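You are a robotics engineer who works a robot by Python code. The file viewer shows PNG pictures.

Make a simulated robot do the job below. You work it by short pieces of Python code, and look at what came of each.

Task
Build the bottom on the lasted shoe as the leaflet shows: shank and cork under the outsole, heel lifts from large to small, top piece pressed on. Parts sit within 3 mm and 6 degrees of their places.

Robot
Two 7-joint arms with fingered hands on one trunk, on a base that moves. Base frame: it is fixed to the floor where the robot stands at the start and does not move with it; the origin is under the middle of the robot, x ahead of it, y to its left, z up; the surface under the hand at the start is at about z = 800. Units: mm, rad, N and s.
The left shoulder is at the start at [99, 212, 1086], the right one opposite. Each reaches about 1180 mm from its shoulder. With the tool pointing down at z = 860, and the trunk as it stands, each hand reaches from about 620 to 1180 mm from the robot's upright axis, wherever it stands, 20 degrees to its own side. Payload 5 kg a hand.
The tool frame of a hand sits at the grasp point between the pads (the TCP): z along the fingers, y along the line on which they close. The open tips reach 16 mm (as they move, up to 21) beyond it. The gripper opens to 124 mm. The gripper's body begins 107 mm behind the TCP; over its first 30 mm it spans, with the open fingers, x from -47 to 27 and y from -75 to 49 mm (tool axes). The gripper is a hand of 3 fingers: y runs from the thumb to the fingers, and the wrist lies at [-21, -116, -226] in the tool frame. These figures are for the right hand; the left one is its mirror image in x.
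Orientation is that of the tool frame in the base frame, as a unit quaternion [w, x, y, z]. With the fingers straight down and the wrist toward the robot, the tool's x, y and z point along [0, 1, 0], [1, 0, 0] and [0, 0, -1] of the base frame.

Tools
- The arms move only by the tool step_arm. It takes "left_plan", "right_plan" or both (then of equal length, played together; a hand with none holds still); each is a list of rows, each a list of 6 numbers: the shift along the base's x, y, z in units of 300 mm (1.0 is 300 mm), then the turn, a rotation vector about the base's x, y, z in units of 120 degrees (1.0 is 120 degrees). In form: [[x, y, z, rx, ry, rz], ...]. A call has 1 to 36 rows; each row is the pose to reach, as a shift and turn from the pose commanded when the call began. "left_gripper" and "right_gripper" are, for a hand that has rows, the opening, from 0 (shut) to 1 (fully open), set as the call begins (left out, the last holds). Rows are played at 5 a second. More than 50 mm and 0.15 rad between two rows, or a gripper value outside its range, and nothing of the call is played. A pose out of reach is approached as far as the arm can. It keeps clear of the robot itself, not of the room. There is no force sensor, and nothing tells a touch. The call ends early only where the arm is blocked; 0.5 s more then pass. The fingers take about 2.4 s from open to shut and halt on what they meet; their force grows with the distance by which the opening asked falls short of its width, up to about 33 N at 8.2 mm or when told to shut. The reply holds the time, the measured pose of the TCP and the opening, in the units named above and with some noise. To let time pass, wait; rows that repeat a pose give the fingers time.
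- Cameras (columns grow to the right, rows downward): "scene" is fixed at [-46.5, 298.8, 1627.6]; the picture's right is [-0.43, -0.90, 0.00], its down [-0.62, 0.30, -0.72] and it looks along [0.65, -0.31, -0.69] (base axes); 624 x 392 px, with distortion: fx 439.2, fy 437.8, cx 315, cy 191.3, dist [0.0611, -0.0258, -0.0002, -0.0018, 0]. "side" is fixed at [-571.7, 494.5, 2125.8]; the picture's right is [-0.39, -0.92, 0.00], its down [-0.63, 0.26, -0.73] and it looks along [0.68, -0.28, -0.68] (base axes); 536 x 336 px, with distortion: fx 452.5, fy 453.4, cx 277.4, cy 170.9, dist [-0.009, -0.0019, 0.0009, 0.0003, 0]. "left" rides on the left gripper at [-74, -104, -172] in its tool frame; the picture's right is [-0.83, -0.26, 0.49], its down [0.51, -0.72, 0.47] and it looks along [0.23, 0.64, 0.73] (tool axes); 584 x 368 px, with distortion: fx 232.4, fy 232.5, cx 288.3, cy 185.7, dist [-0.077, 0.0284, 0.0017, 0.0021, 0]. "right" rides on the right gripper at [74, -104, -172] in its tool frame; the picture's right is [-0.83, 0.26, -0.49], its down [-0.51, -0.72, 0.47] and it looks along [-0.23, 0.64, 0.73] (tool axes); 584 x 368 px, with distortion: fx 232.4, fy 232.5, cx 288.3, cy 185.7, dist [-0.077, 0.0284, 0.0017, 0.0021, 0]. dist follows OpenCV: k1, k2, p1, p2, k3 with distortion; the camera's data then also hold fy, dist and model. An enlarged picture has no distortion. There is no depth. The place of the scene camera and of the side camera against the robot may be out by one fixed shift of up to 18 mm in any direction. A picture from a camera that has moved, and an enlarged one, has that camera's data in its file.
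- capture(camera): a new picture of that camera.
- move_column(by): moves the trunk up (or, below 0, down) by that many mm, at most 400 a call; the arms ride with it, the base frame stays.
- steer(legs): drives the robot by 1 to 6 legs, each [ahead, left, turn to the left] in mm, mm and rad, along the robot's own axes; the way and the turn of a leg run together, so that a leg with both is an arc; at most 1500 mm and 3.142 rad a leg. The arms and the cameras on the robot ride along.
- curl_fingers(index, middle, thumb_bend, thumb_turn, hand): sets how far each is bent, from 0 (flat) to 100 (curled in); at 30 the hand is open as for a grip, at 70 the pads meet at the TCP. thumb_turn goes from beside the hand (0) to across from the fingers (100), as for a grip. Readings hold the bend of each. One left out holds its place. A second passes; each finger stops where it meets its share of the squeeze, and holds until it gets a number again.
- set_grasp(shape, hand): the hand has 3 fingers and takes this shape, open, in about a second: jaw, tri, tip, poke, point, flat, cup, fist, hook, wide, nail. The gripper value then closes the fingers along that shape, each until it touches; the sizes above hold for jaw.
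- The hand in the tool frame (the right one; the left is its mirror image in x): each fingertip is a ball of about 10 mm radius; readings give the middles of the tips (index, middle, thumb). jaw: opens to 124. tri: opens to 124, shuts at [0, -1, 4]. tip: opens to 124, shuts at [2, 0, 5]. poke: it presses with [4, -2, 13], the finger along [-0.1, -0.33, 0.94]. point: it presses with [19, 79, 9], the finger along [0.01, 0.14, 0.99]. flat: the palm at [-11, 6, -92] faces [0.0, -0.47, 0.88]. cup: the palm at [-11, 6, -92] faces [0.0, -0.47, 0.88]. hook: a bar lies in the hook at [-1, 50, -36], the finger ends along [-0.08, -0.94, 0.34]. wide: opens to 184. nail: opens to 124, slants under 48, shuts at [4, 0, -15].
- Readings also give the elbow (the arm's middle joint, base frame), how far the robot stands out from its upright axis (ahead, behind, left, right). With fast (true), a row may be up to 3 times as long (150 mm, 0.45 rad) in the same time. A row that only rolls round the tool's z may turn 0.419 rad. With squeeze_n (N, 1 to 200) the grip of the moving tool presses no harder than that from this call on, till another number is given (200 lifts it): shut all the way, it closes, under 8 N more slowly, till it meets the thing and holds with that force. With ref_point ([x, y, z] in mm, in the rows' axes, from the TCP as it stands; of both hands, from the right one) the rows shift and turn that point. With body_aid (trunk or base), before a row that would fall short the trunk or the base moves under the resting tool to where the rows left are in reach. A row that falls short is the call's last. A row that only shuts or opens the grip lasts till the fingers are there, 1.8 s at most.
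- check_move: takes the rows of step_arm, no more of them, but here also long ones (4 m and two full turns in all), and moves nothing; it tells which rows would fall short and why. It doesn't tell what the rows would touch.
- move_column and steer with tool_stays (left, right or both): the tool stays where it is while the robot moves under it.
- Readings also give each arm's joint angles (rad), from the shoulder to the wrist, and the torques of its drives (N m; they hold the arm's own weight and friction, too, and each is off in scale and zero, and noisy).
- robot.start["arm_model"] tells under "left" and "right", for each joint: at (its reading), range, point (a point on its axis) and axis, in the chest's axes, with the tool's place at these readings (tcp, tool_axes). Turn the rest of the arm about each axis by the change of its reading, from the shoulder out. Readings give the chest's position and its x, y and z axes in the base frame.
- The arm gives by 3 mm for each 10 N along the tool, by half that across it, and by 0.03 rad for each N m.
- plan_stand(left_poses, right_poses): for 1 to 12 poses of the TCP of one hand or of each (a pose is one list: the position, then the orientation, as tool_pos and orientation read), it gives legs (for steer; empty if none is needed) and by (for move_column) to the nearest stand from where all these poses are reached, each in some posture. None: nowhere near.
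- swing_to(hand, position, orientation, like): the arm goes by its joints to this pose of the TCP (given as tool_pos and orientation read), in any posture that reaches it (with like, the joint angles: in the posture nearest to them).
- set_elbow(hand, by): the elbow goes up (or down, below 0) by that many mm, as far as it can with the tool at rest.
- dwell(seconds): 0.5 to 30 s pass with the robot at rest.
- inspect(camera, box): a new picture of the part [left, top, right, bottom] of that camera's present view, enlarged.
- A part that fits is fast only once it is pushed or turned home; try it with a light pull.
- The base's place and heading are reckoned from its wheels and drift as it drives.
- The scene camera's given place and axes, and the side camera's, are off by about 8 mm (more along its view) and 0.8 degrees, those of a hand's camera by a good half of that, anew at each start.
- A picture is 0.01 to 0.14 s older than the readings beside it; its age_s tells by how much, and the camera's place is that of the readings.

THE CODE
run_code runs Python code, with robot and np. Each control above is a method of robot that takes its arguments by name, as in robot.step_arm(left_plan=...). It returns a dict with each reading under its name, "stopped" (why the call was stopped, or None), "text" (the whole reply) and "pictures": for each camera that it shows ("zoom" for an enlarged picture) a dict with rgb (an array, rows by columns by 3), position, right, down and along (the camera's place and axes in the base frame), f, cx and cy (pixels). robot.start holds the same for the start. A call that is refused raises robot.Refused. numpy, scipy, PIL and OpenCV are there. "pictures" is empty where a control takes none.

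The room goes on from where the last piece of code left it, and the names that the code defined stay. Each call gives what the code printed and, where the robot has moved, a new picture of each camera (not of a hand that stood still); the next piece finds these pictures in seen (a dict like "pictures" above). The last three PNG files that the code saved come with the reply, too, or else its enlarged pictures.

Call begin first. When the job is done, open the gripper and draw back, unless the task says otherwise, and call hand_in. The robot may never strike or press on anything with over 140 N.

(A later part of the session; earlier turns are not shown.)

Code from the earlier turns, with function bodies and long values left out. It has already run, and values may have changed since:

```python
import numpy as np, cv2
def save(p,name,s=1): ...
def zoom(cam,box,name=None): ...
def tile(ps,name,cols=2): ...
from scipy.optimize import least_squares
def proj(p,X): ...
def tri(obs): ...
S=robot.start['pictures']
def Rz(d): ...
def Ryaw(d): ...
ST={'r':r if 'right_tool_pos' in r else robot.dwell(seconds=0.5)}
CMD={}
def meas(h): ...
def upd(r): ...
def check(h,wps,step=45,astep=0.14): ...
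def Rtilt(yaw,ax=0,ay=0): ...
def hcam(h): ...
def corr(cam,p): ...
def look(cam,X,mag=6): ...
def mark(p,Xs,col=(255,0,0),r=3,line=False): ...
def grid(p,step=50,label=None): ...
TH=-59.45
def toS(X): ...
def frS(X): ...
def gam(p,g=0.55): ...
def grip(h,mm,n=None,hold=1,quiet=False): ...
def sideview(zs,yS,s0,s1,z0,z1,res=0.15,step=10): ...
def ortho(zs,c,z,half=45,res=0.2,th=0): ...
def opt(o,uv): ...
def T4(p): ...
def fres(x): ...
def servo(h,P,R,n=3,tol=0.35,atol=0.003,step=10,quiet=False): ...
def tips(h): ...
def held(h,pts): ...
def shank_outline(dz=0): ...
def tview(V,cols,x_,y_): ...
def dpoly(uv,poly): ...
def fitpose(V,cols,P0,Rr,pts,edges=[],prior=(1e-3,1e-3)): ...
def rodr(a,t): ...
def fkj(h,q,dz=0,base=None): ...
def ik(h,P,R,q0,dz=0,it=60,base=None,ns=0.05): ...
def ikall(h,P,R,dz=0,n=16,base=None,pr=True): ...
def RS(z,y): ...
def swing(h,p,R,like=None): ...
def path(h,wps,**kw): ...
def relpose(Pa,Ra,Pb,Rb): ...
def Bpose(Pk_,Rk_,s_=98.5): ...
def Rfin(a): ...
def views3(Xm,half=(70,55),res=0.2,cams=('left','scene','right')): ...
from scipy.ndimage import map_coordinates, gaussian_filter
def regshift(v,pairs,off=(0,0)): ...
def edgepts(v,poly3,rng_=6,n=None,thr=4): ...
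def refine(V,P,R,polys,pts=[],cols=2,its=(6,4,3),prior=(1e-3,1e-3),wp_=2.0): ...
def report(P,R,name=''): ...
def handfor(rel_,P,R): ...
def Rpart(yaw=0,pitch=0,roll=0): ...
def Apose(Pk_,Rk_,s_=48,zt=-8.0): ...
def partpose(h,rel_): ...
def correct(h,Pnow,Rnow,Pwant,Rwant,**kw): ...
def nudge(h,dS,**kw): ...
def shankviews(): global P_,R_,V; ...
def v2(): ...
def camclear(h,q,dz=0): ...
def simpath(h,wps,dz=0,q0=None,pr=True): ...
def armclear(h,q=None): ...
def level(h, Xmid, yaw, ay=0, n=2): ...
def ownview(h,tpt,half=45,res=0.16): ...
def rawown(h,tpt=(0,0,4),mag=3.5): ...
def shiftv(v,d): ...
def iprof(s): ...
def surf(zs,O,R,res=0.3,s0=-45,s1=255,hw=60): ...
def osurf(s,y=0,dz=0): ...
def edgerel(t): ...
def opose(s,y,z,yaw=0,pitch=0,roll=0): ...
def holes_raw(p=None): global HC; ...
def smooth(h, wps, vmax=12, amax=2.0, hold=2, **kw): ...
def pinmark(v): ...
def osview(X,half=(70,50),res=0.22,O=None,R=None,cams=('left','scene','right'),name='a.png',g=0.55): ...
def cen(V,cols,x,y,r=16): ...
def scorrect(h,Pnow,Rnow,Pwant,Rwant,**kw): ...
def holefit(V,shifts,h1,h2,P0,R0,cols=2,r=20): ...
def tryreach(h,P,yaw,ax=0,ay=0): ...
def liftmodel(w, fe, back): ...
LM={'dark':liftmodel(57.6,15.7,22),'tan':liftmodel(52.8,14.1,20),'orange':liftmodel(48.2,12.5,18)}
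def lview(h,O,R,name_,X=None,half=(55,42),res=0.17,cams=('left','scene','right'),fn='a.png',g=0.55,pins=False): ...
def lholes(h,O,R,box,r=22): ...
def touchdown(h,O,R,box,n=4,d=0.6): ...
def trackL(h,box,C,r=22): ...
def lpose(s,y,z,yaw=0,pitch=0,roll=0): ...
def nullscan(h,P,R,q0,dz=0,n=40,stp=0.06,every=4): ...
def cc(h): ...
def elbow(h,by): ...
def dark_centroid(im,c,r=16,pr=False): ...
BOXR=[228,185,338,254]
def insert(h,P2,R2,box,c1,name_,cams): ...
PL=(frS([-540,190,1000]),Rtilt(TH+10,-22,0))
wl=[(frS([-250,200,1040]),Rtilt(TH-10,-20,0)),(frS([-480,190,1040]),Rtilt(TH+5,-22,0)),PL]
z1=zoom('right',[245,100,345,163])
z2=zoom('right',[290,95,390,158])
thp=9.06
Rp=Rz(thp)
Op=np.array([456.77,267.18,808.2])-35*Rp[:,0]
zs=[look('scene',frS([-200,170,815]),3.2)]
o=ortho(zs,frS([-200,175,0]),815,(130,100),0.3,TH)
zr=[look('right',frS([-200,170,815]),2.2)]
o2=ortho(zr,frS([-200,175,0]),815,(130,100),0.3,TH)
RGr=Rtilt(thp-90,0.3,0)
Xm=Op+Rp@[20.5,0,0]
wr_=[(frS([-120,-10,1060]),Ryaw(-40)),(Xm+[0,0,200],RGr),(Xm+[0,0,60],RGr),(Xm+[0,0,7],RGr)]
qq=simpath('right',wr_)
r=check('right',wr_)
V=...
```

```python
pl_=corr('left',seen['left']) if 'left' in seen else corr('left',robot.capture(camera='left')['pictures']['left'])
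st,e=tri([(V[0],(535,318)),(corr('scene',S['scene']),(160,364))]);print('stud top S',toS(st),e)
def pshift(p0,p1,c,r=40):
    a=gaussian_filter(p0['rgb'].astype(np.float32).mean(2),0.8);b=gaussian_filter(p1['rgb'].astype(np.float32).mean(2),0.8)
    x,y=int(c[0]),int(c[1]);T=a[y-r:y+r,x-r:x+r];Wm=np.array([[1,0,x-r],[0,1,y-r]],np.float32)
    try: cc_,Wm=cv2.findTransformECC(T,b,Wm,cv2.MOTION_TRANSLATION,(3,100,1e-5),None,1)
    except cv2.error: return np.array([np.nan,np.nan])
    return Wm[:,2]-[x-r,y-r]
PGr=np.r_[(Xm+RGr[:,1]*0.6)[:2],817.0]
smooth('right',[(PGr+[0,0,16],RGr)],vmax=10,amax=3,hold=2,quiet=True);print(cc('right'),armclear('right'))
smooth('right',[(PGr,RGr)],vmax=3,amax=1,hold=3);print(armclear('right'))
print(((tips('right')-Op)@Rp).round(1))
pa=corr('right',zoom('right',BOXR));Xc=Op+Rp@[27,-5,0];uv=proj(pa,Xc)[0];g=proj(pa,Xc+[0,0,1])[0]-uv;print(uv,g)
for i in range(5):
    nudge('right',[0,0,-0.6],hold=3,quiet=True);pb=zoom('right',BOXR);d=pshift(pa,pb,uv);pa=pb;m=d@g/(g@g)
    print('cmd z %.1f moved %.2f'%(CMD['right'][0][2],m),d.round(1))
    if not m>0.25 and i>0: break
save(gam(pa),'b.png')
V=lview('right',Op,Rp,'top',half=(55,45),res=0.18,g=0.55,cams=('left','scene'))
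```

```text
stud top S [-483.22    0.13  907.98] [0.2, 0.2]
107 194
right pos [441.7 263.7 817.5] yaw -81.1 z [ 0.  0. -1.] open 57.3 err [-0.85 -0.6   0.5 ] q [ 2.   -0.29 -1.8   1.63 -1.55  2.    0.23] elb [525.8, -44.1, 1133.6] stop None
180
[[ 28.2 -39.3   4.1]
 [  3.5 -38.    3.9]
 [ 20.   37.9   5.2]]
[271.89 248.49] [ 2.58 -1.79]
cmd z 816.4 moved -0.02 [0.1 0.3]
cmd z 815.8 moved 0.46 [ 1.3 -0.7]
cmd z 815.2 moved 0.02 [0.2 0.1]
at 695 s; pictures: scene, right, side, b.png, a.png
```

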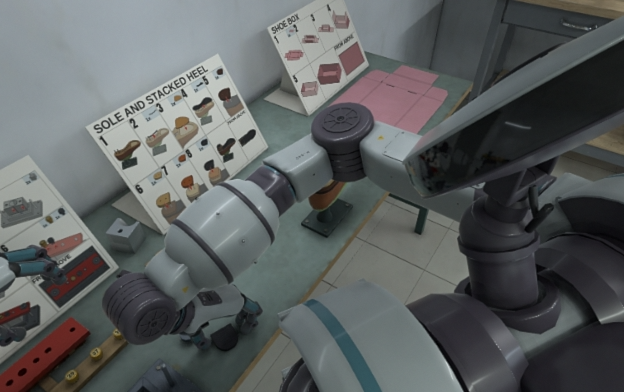

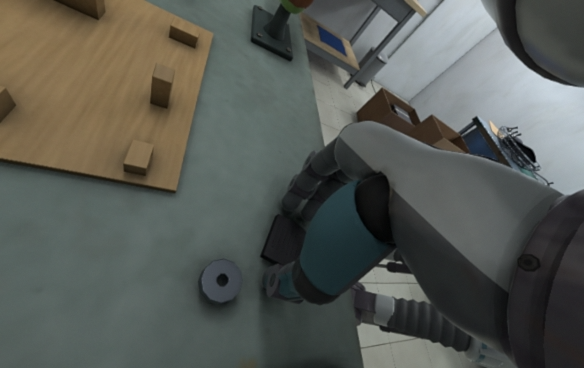

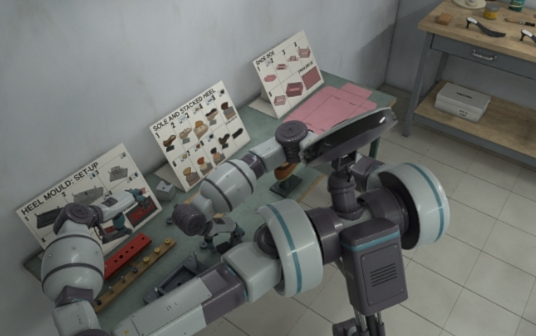

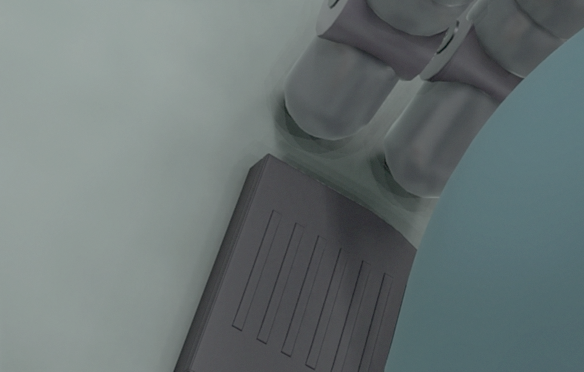

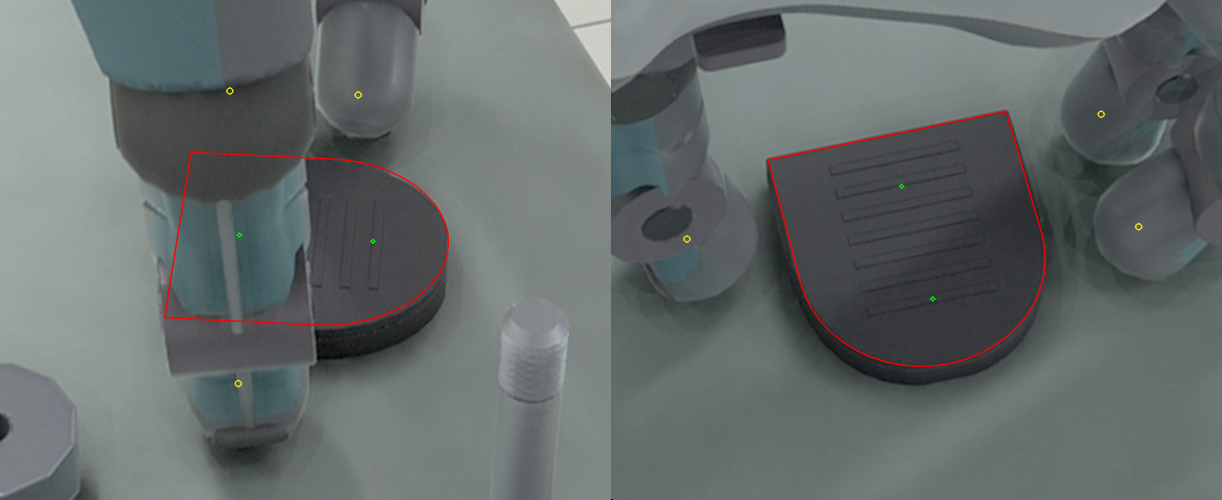

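```python
nudge('right',[0,0,0.1],quiet=True)
grip('right',0,n=5,hold=10)
p0=corr('right',zoom('right',BOXR));UVT=np.array([290,265]);print('closing shift',pshift(pa,p0,UVT))
RELL=relpose(CMD['right'][0]+[0,0,0.4],meas('right')[1],Op,Rp)
smooth('right',[(CMD['right'][0]+[0,0,12],None)],vmax=2,amax=1,hold=3)
p1=zoom('right',BOXR);print('lift shift',pshift(p0,p1,UVT))
tile([gam(p0),gam(p1)],'b.png')
O_,R_=partpose('right',RELL)
V=lview('right',O_,R_,'top',half=(55,45),res=0.18,g=0.55,cams=('left','scene'))
```

```text
opening 39.1 tips [[7.7, 27.9, 3.8], [-15.7, 27.9, 4.1], [-0.6, -32.2, 4.3]] bend [58.0, 58.0, 57.0, 100.0] None
closing shift [-7.99 19.36]
right pos [441.9 262.9 827.1] yaw -81.1 z [ 0.  0. -1.] open 0.0 err [-0.65 -1.4  -0.2 ] q [ 2.01 -0.29 -1.79  1.63 -1.54  2.01  0.24] elb [526.6, -44.0, 1136.1] stop None
lift shift [nan nan]
at 700 s; pictures: scene, right, side, b.png, a.png
```

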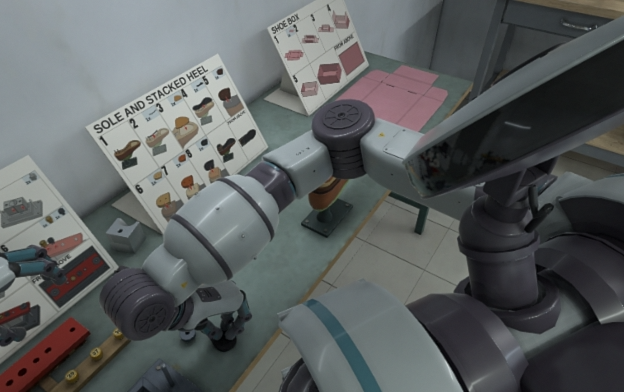

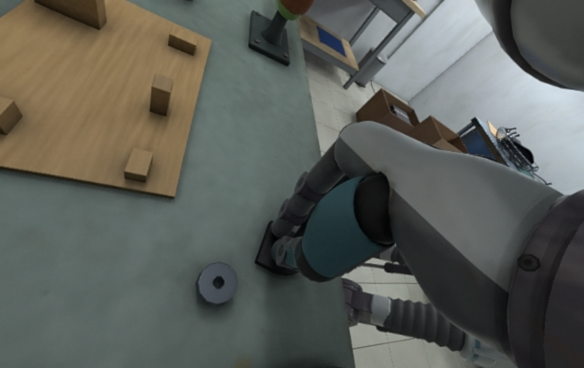

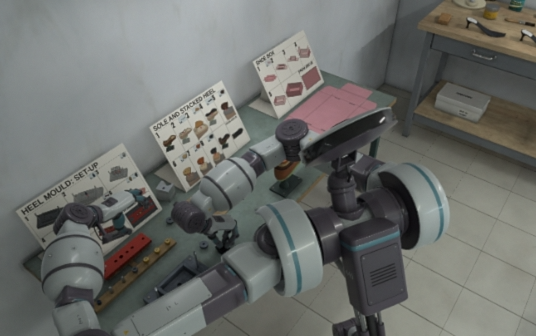

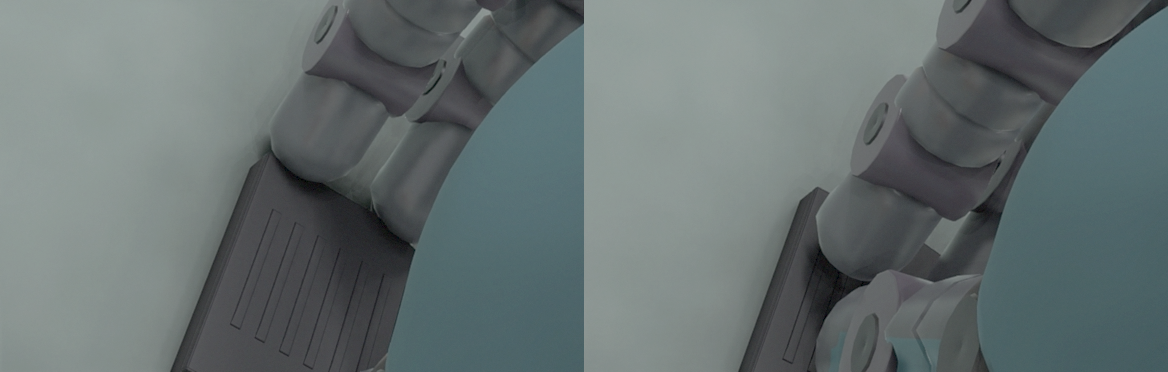

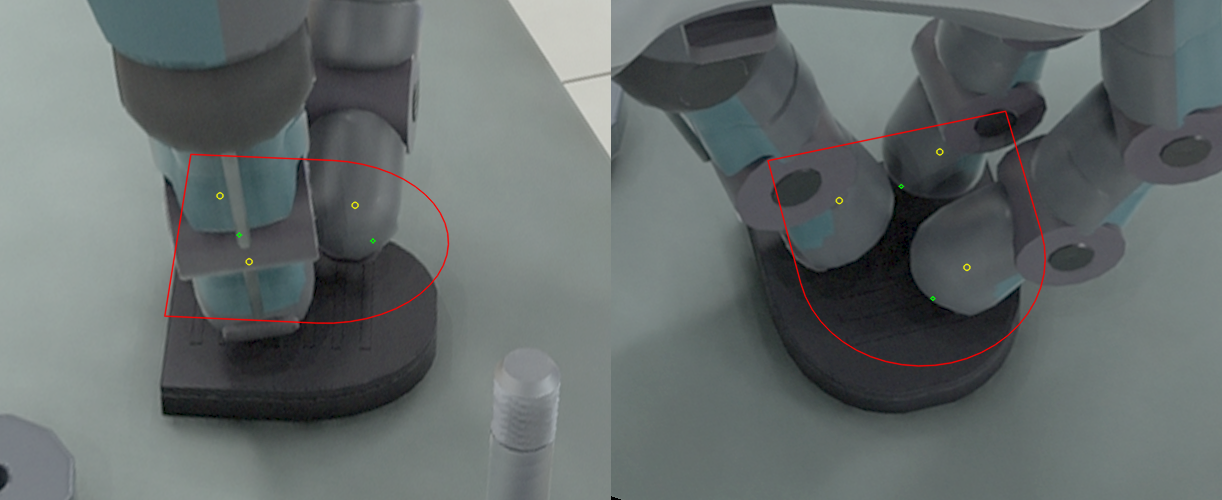

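```python
smooth('right',[(CMD['right'][0]+[0,0,60],None)],vmax=14,amax=4,quiet=True)
cl_=toS(hcam('left')[0]);print('left cam S',cl_)
Pv=frS([-370,20,1085]);hd=np.degrees(np.arctan2(*(Pv-hcam('left')[0])[[1,0]]));print(hd)
wr_=[(frS([-355,0,1000]),Ryaw(-60)),(Pv,Ryaw(hd+90))]
simpath('right',wr_);r=check('right',wr_)
if 'every row' in r['text']:
    smooth('right',wr_,vmax=30,amax=7)
    upd(robot.set_grasp(shape='nail',hand='right'))
    W=[]
    for o in (48,40):
        grip('right',o,n=200,hold=3)
        t=tips('right');v=views3((t[0]+t[2])/2+[0,0,8],(58,32),0.1,('left',))[0];W.append(mark(gam(v,0.7),t[[0,2]],(255,255,0),3))
    tile(W,'a.png',1)
```

```text
left cam S [-679.92   90.81 1115.45]
-72.3195731601537
   [ 2.6  -0.3  -1.79  1.77 -1.25  1.79 -0.16] margin 0.07 err 0.000 cam 108 elbS [ -75. -126. 1393.] wrS [-471.  -20. 1225.]
   [ 2.52 -0.02 -1.56  2.06 -1.84  1.52 -1.33] margin 0.12 err 0.000 cam 108 elbS [  58. -159. 1381.] wrS [-375.  -98. 1310.]
every row is in reach
right fingertips at the last pose, as now bent (base frame): [[456.0, 302.0, 1080.0], [462.0, 277.0, 1081.0], [445.0, 289.0, 1082.0]]
right pos [ 453.1  291.9 1084.8] yaw 17.5 z [ 0.  0. -1.] open 0.0 err [-0.96  0.4  -0.2 ] q [ 2.5  -0.02 -1.55  2.06 -1.85  1.54 -1.33] elb [519.7, -168.2, 1370.3] stop None
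opening 47.1 tips [[3.0, 32.0, -15.0], [-13.2, -4.3, -57.1], [2.7, -34.2, -16.1]] bend [65.0, 93.0, 45.0, 100.0] None
opening 39.6 tips [[3.2, 29.5, -15.3], [-13.2, -4.3, -57.1], [3.0, -30.0, -17.1]] bend [68.0, 93.0, 50.0, 100.0] None
at 711 s; pictures: scene, right, side, a.png
```

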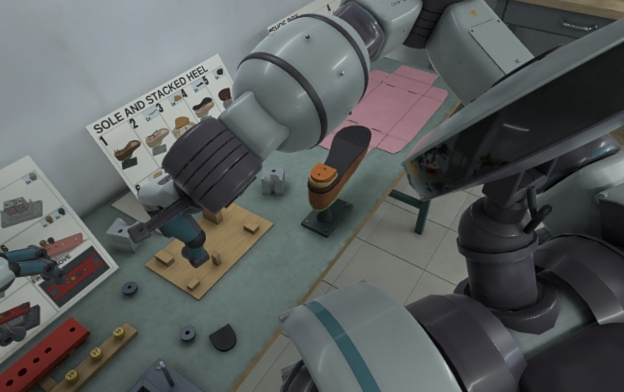

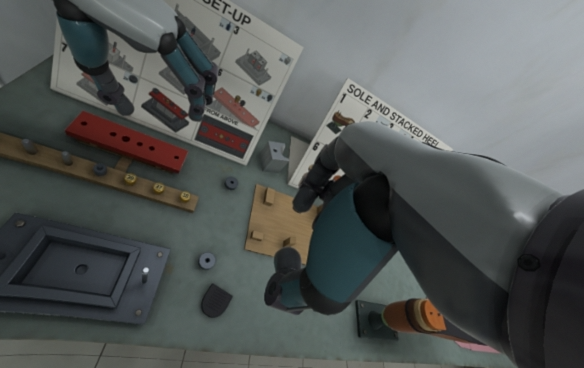

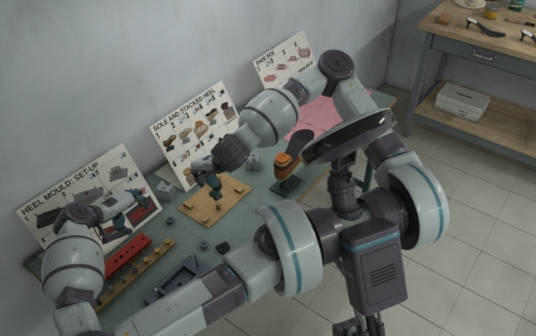

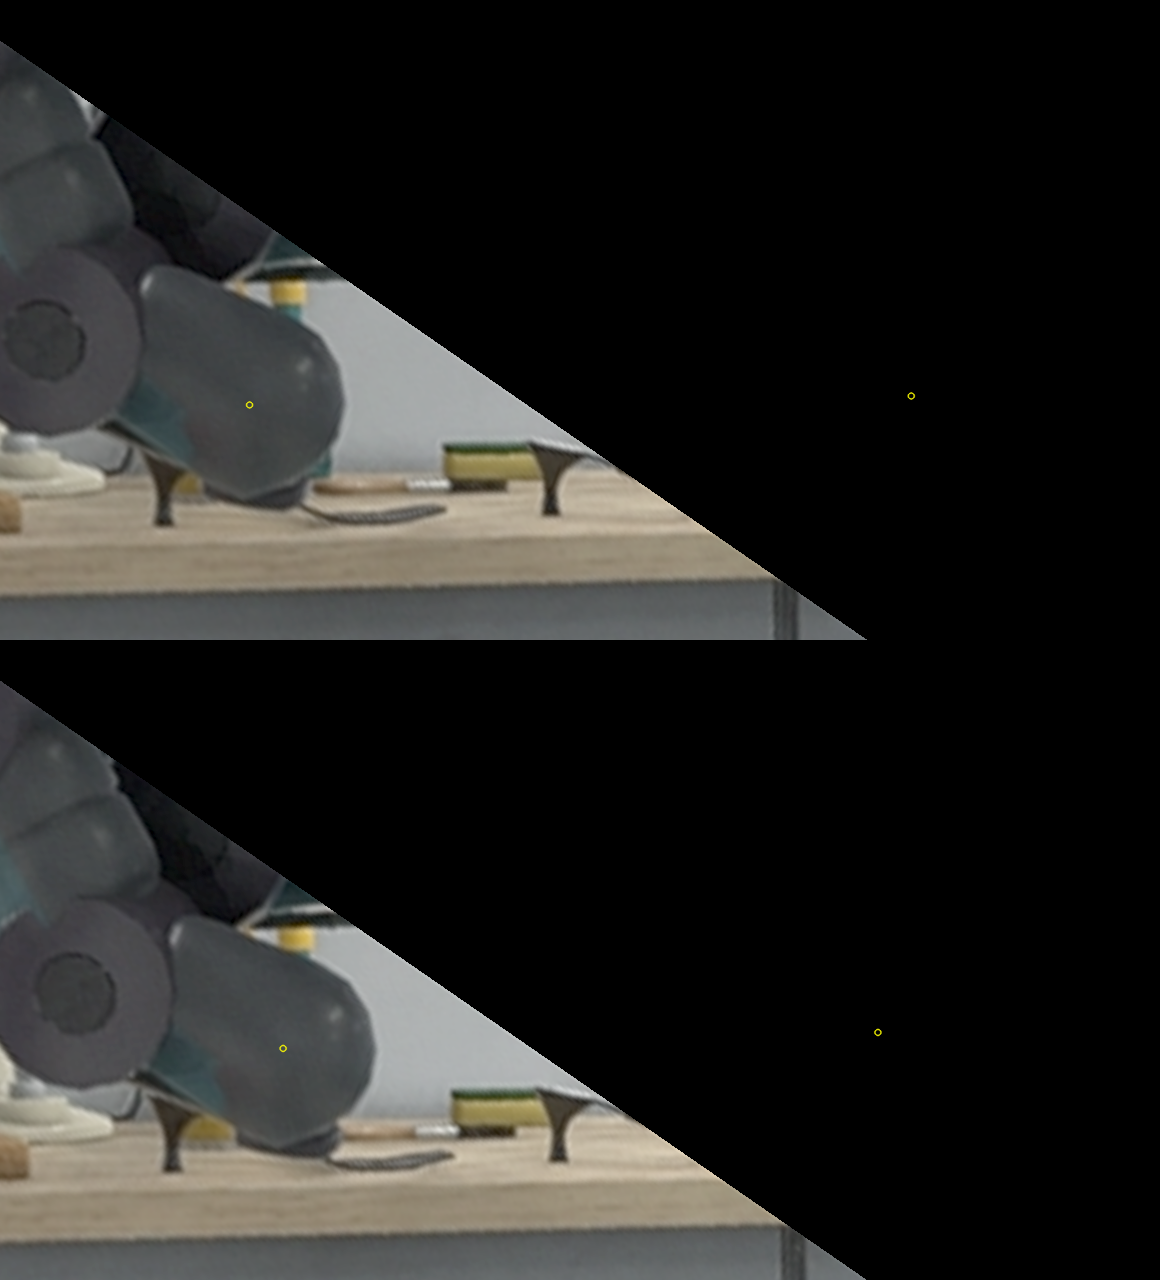

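```python
def topfit(O,R,cams=('scene',),z=808.2):
    V=views3(O+R@[11,0,-2],(40,36),0.14,cams);M=LM['top']
    Mf=np.r_[M[:2],M[2:-1:1]]
    for rg in (14,6,3):
        E=[(v,uv) for v in V for uv in edgepts(v,O+M@R.T,rg,thr=2.5)]
        def f(x):
            P_=O+[x[0],x[1],0];R_=Rz(x[2])@R;return [dpoly(uv,proj(v,P_+M@R_.T)) for v,uv in E]
        s=least_squares(f,np.zeros(3),loss='soft_l1',f_scale=1.0,diff_step=None,x_scale=1);O=O+[s.x[0],s.x[1],0];R=Rz(s.x[2])@R
    print('top at',O.round(2),'th %.1f'%np.degrees(np.arctan2(R[1,0],R[0,0])),'res %.2f'%np.median(np.abs(s.fun)),len(E))
    return O,R,[mark(gam(v),O+M@R.T,line=True) for v in V]
Op2,Rp2,W=topfit(Op,Rp);print(Op)
tile(W,'b.png')
thp2=np.degrees(np.arctan2(Rp2[1,0],Rp2[0,0]))
RGr=Rtilt(thp2-90,0.5,0);Xm=Op2+Rp2@[13.5,0,0]
grip('right',48,hold=2)
tm=np.array([3.0,-0.8,0])
PGr=np.r_[(Xm-RGr@tm)[:2],797.5]
wr_=[(frS([-355,0,1000]),Ryaw(-60)),(PGr+[0,0,130],RGr),(PGr+[0,0,22],RGr)]
r=check('right',wr_+[(PGr-[0,0,2],RGr)])
if 'every row' in r['text']:
    smooth('right',wr_,vmax=25,amax=6,hold=3);print(armclear('right'),((tips('right')-Op2)@Rp2).round(1))
    V=lview('right',Op2,Rp2,'top',half=(55,45),res=0.18,g=0.55)
```

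```text
top at [422.72 263.71 808.2 ] th 10.3 res 0.18 46
[422.21 261.67 808.2 ]
opening 47.8 tips [[2.7, 34.4, -14.8], [-13.2, -4.3, -57.1], [3.2, -35.0, -17.4]] bend [64.0, 93.0, 44.0, 100.0] None
every row is in reach
right fingertips at the last pose, as now bent (base frame): [[442.0, 232.0, 810.0], [419.0, 266.0, 852.0], [429.0, 300.0, 813.0]]
right pos [433.6 264.3 819.7] yaw -79.8 z [ 0.    0.01 -1.  ] open 47.8 err [ 0.41 -0.49  0.2 ] q [ 2.01 -0.3  -1.8   1.65 -1.54  2.    0.24] elb [523.1, -39.9, 1136.2] stop None
184 [[ 13.4 -35.8  26.1]
 [ -2.5   2.6  68.6]
 [ 14.   33.5  29.1]]
at 718 s; pictures: scene, right, side, b.png, a.png
```

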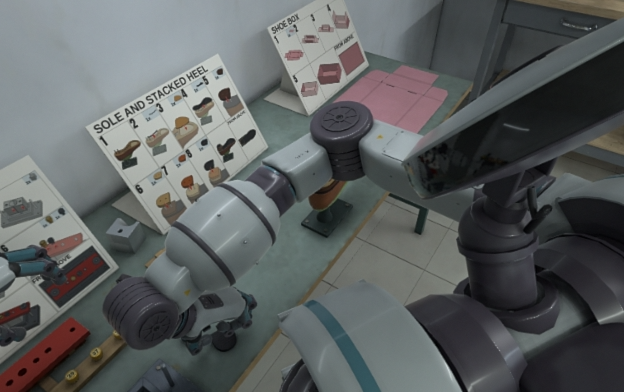

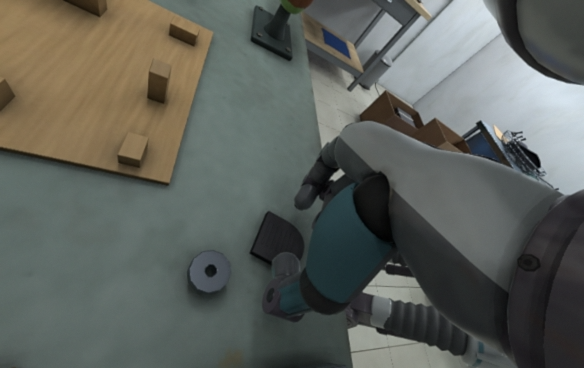

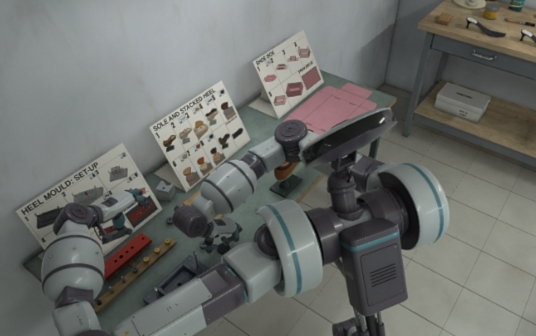

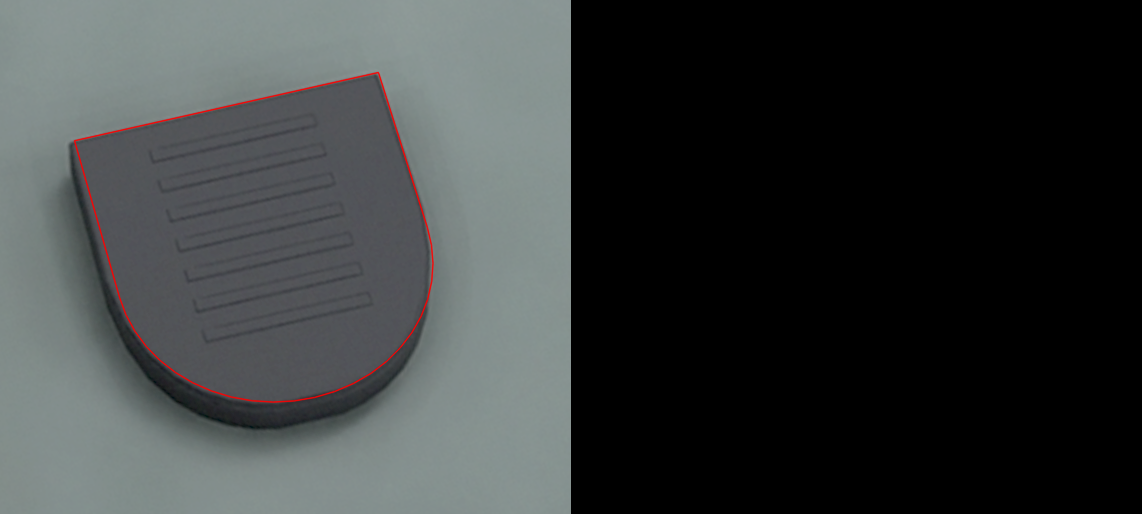

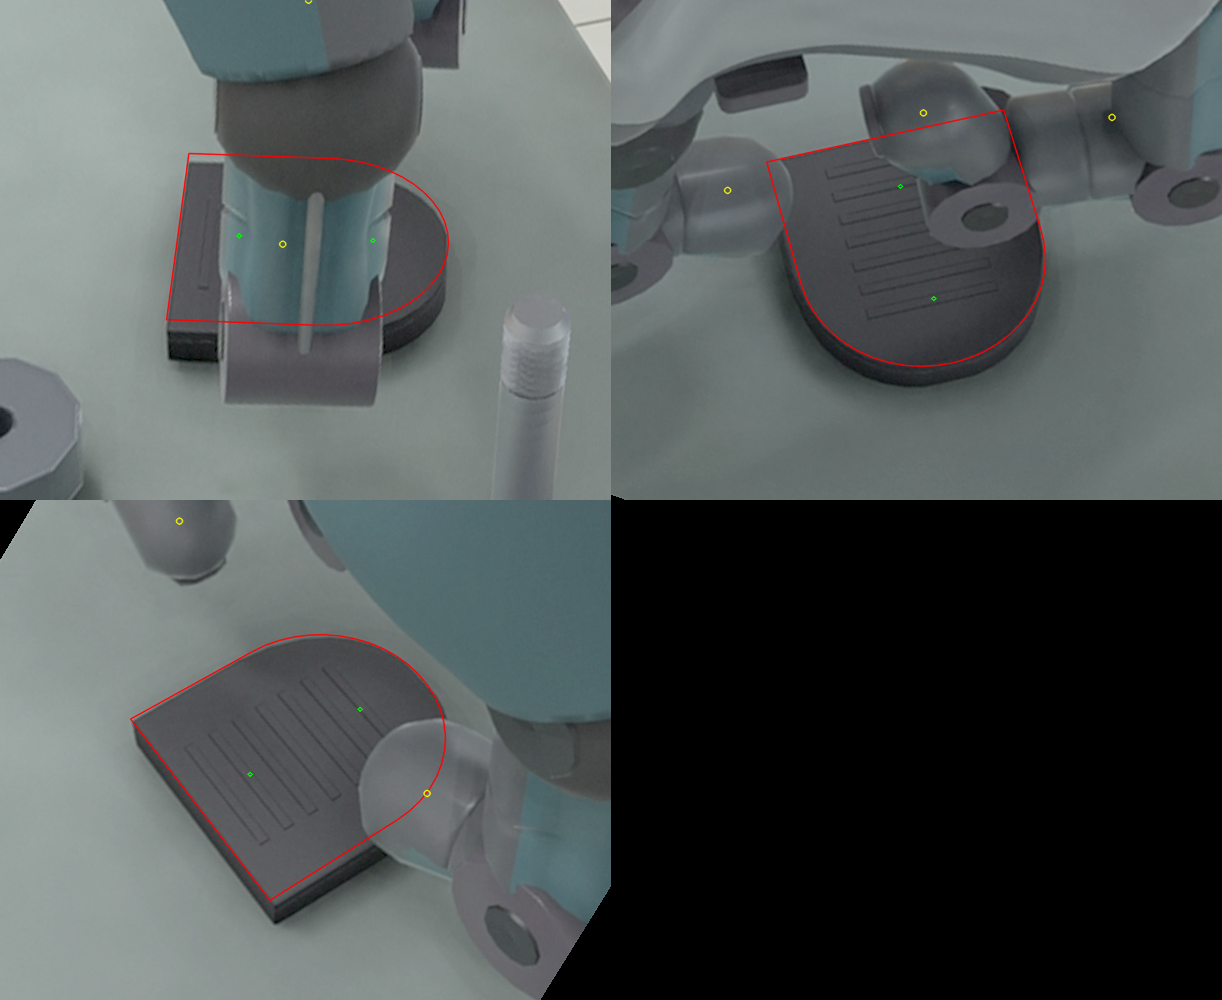

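```python
RGr=Rtilt(thp2-90,-0.7,0)
PGr=CMD['right'][0].copy();PGr[2]=797.3;PGr+=Rp2@[0,1.0,0]
smooth('right',[(PGr+[0,0,14],RGr)],vmax=3,amax=1,hold=1,quiet=True)
smooth('right',[(PGr,RGr)],vmax=3,amax=1,hold=3,quiet=True);print(((tips('right')-Op2)@Rp2).round(1))
BOXN=[215,175,345,257]
pa=corr('right',zoom('right',BOXN));Xc=Op2+Rp2@[33,-15,0];uv=proj(pa,Xc)[0];g=proj(pa,Xc+[0,0,1])[0]-uv;print(uv,g)
for i in range(4):
    nudge('right',[0,0,-0.7],hold=3,quiet=True);pb=zoom('right',BOXN);d=pshift(pa,pb,uv);pa=pb;m=d@g/(g@g)
    print('cmd z %.1f moved %.2f'%(CMD['right'][0][2],m),d.round(1))
    if not m>0.25 and i>0: break
print(((tips('right')-Op2)@Rp2).round(1))
grip('right',0,n=5,hold=8)
p0=zoom('right',BOXN);print('closing shift',pshift(pa,p0,uv))
V0=views3(Op2+Rp2@[12,0,-3],(50,40),0.17,('scene',))
tile([gam(pa),gam(p0),gam(V0[0])],'a.png')
```

```text
[[ 13.7 -33.6   4. ]
 [ -2.1   5.6  45.8]
 [ 14.2  35.8   5.6]]
[292.96 139.31] [ 2.35 -2.04]
cmd z 796.6 moved -0.07 [0.  0.4]
cmd z 795.9 moved 1.21 [-0.2 -6. ]
cmd z 795.2 moved 0.13 [2.6 2.4]
[[ 13.  -33.3   2. ]
 [ -2.7   6.   43.8]
 [ 13.6  36.1   3.6]]
opening 40.1 tips [[4.2, 29.7, -15.5], [-12.6, -4.0, -67.8], [3.1, -30.1, -15.8]] bend [68.0, 99.0, 50.0, 100.0] None
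closing shift [-0.59 -1.82]
at 727 s; pictures: scene, right, side, a.png
```

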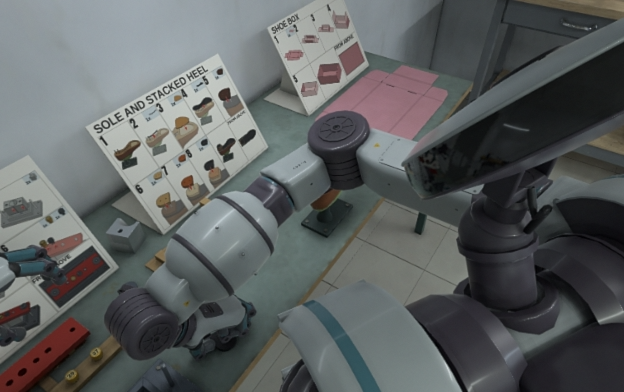

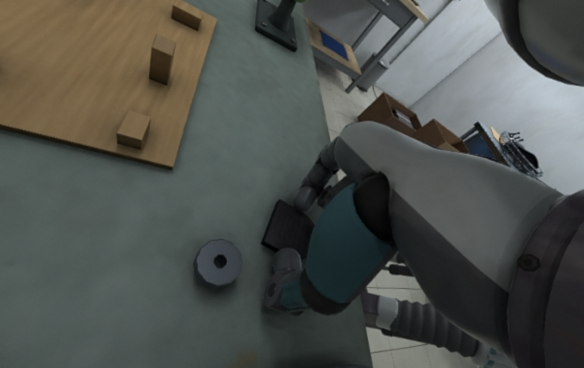

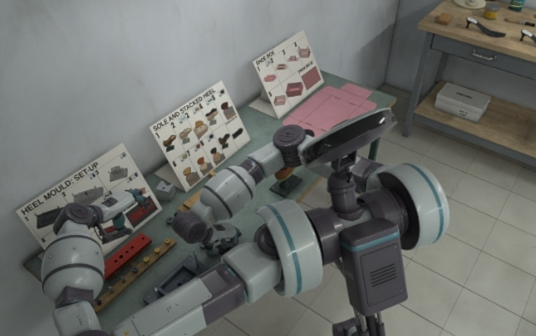

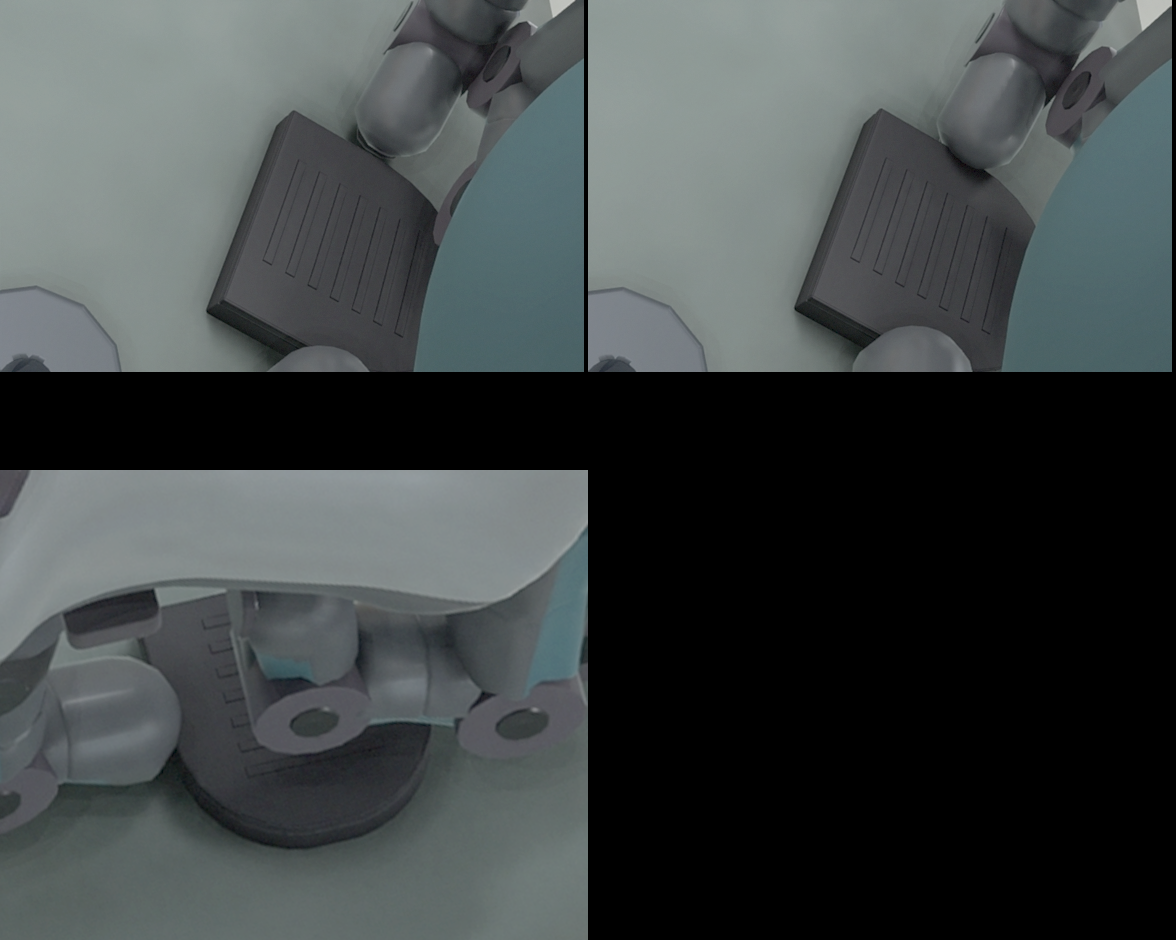

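```python
pa=p0;W=[gam(p0)]
for i in range(3):
    nudge('right',[0,0,1.8],hold=3,quiet=True);pb=zoom('right',BOXN)
    print('cmd z %.1f'%CMD['right'][0][2],'open',ST['r']['right_opening'],ST['r']['right_fingertips'][0],ST['r']['right_fingertips'][2],'corner shift',pshift(p0,pb,(293,135),30).round(1),pshift(p0,pb,(230,300),30).round(1));W.append(gam(pb))
    if ST['r']['right_opening']<36: break
tile(W,'a.png')
```

```text
cmd z 797.0 open 39.4 [4.2, 29.7, -15.5] [3.1, -30.1, -15.8] corner shift [-2.7  1.5] [-3.   0.5]
cmd z 798.8 open 39.6 [3.6, 28.8, -14.7] [2.6, -30.4, -15.8] corner shift [-7.5  4.4] [-6.2 -0. ]
cmd z 800.6 open 39.6 [3.6, 28.8, -14.7] [2.6, -30.4, -15.8] corner shift [-8.  5.] [-6.9  0.9]
at 730 s; pictures: scene, right, side, a.png
```

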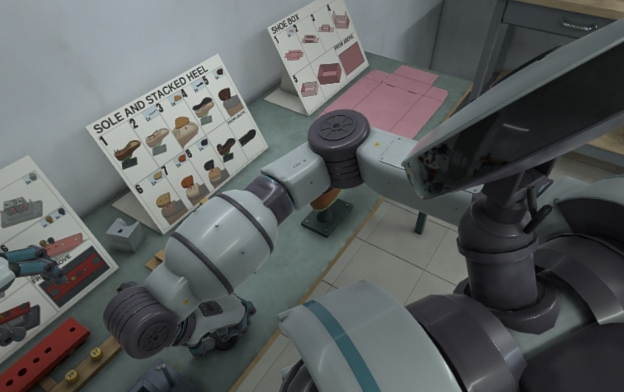

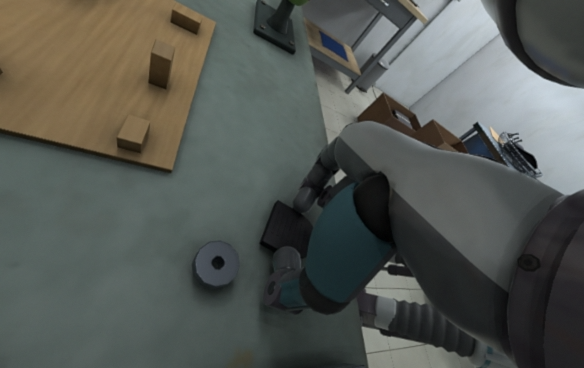

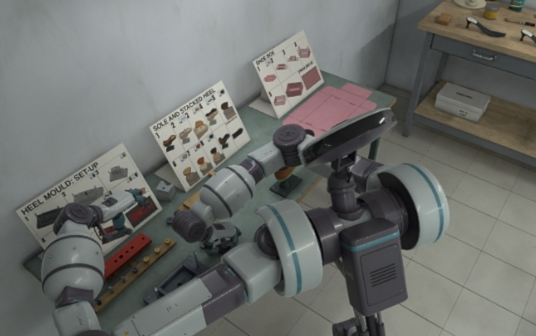

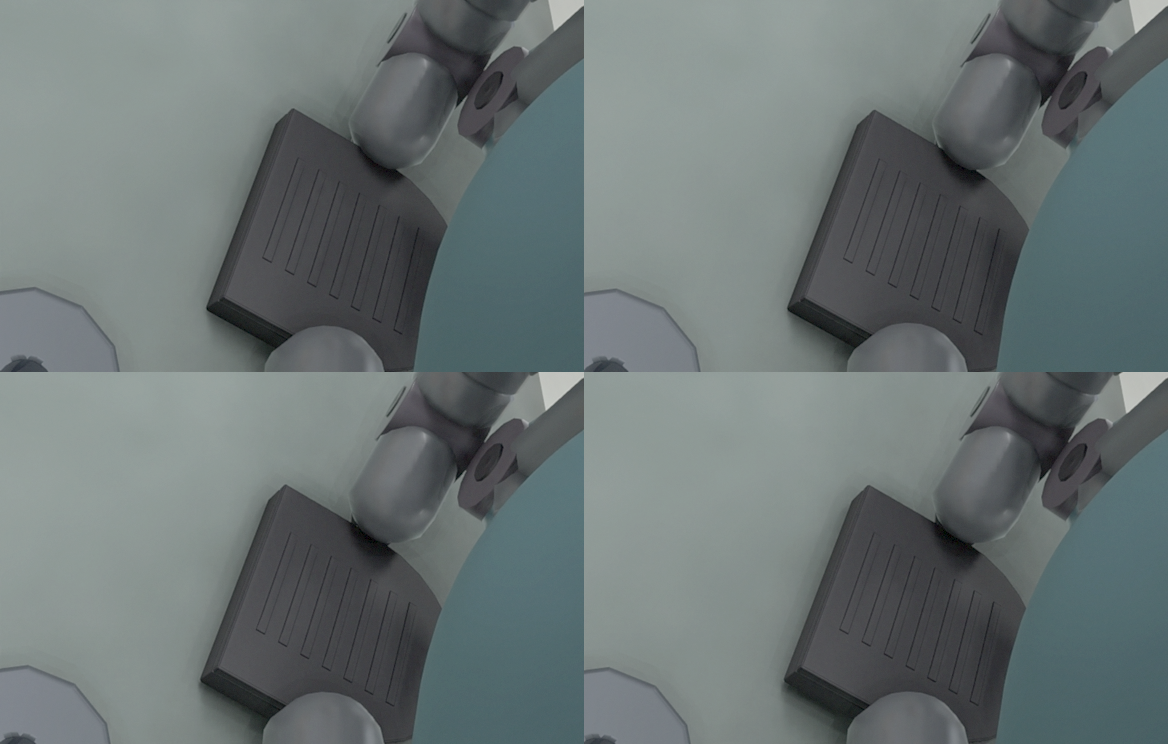

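```python
p1=pb
smooth('right',[(CMD['right'][0]+[0,0,10],None)],vmax=2,amax=1,hold=3)
pb=zoom('right',BOXN);print('shift',pshift(p1,pb,(287,135),30).round(1),pshift(p1,pb,(225,300),30).round(1),ST['r']['right_fingertips'])
V0=views3(Op2+Rp2@[12,0,8],(50,40),0.17,('scene','left'))
tile([gam(p1),gam(pb),gam(V0[0]),gam(V0[1])],'a.png')
```

```text
right pos [431.6 265.7 810.4] yaw -79.8 z [-0.   -0.01 -1.  ] open 39.6 err [-1.41 -0.07 -0.2 ] q [ 1.99 -0.31 -1.82  1.63 -1.55  2.02  0.23] elb [522.1, -30.7, 1124.7] stop None
shift [0.4 0.4] [ 0.1 -0. ] [[3.6, 28.8, -14.7], [-12.6, -4.0, -67.8], [2.6, -30.4, -15.8]]
at 732 s; pictures: scene, right, side, a.png
```

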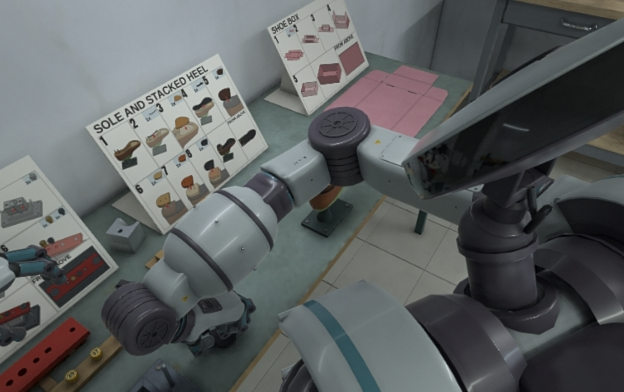

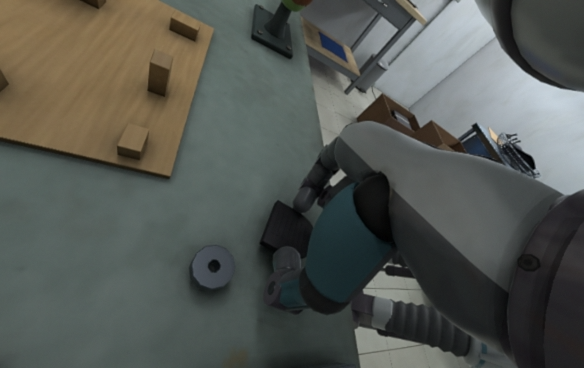

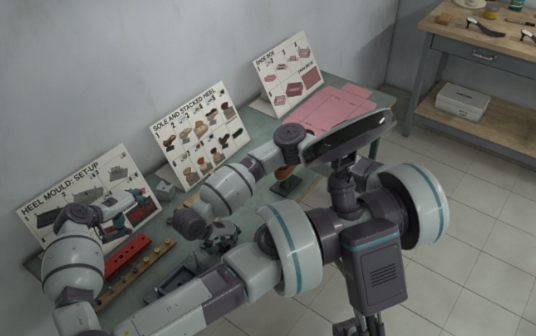

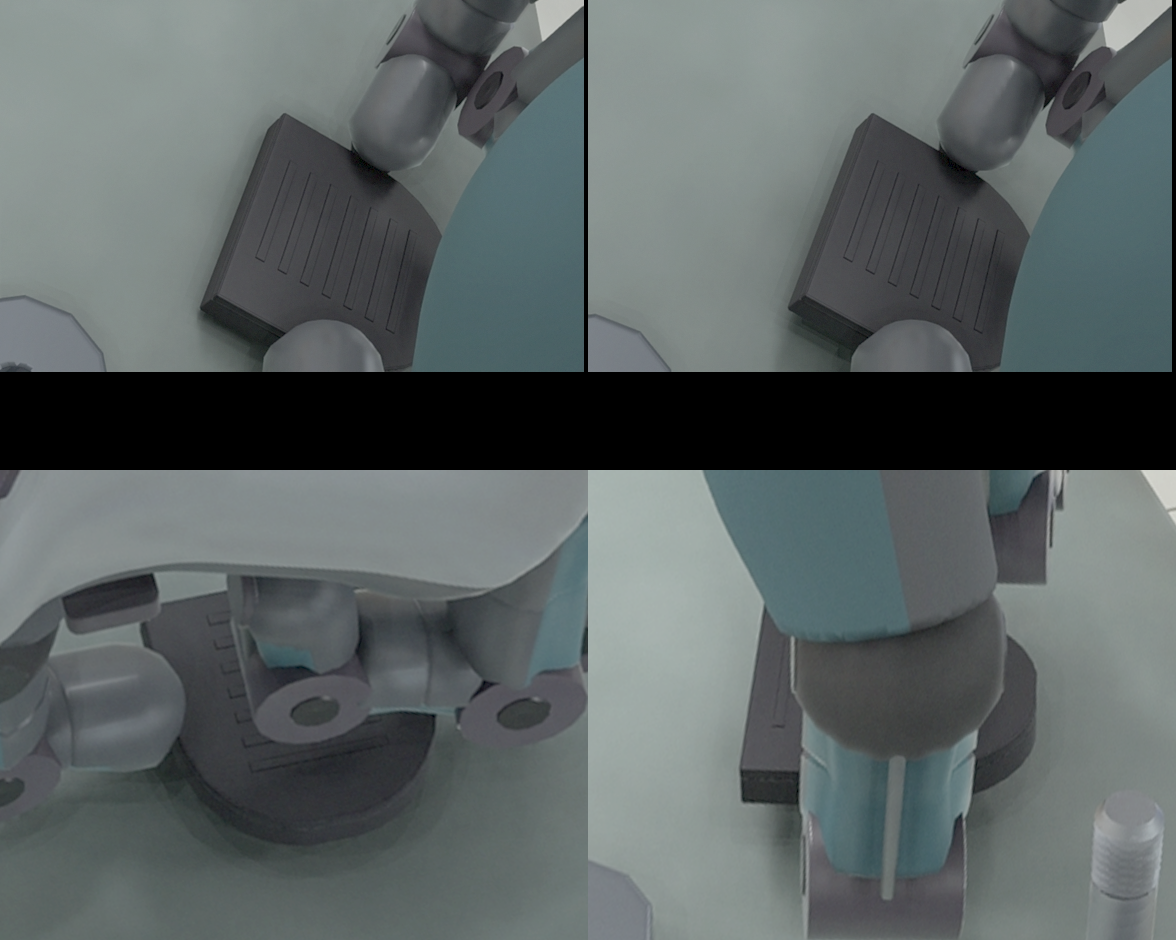

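```python
RELL=relpose(CMD['right'][0],CMD['right'][1],Op2+[0,0,12.3],Rp2)
o=toS(Op2);y0=thp2-TH;print(o,y0)
def cpose(sc,yc,z,yaw):   # centre of the piece (local x=12) given
    R=Rpart(yaw);return handfor(RELL,frS([sc,yc,z])-12*R[:,0],R)
wc=[cpose(-290,10,821,y0),cpose(-200,30,822,55),cpose(-150,50,824,25),cpose(-135,70,840,10),cpose(-104,129.8,842,0),cpose(-104,129.8,830.4,0)]
qq=simpath('right',wc);print(armclear('right',qq));r=check('right',wc)
def slip():
    pb=zoom('right',BOXN);a,b=pshift(p1,pb,(287,135),30).round(1),pshift(p1,pb,(225,300),30).round(1);c=pshift(p1,pb,(335,245),35).round(1)
    print('slip',a,b,c,'open',ST['r']['right_opening'],'clear',armclear('right'),cc('right'));return pb
if 'every row' in r['text']:
    smooth('right',wc[:1],vmax=7,amax=1.5,quiet=True);pb=slip()
    elbow('right',110);pb2=slip()
    tile([gam(pb),gam(pb2)],'a.png')
```

```text
[-361.99  -21.12  808.2 ] 69.716738044692
   [ 2.24 -0.26 -2.    1.68 -1.39  1.75  0.13] margin 0.09 err 0.000 cam 108 elbS [ -32.  -89. 1234.] wrS [-409.   30. 1035.]
   [ 2.27 -0.13 -2.05  1.64 -1.31  1.71  0.18] margin 0.18 err 0.000 cam 108 elbS [  33. -108. 1245.] wrS [-310.   79. 1036.]
   [ 2.22 -0.03 -2.04  1.48 -1.11  1.71  0.43] margin 0.29 err 0.000 cam 105 elbS [  75. -123. 1226.] wrS [-221.  148. 1038.]
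   [ 2.21 -0.   -2.01  1.39 -1.01  1.72  0.57] margin 0.29 err 0.000 cam 102 elbS [  88. -129. 1222.] wrS [-178.  183. 1054.]
   [ 2.17 -0.04 -2.    1.13 -0.97  1.77  0.55] margin 0.23 err 0.000 cam 101 elbS [  70. -120. 1203.] wrS [-127.  249. 1056.]
   [ 2.16 -0.05 -2.    1.12 -0.98  1.77  0.54] margin 0.24 err 0.000 cam 102 elbS [  69. -119. 1195.] wrS [-127.  249. 1045.]
154
every row is in reach
right fingertips at the last pose, as now bent (base frame): [[660.0, 102.0, 836.0], [680.0, 133.0, 888.0], [710.0, 132.0, 836.0]]
slip [-2.2  2.5] [1.5 5.3] [0.2 2. ] open 38.8 clear 171 108
elbow [531.8, -57.4, 1233.0] cam 108 q [ 2.25 -0.26 -2.    1.68 -1.39  1.76  0.13] None
slip [-2.4  2.9] [1.5 5.7] [ 0.9 -0.6] open 38.7 clear 244 108
at 737 s; pictures: scene, right, side, a.png
```

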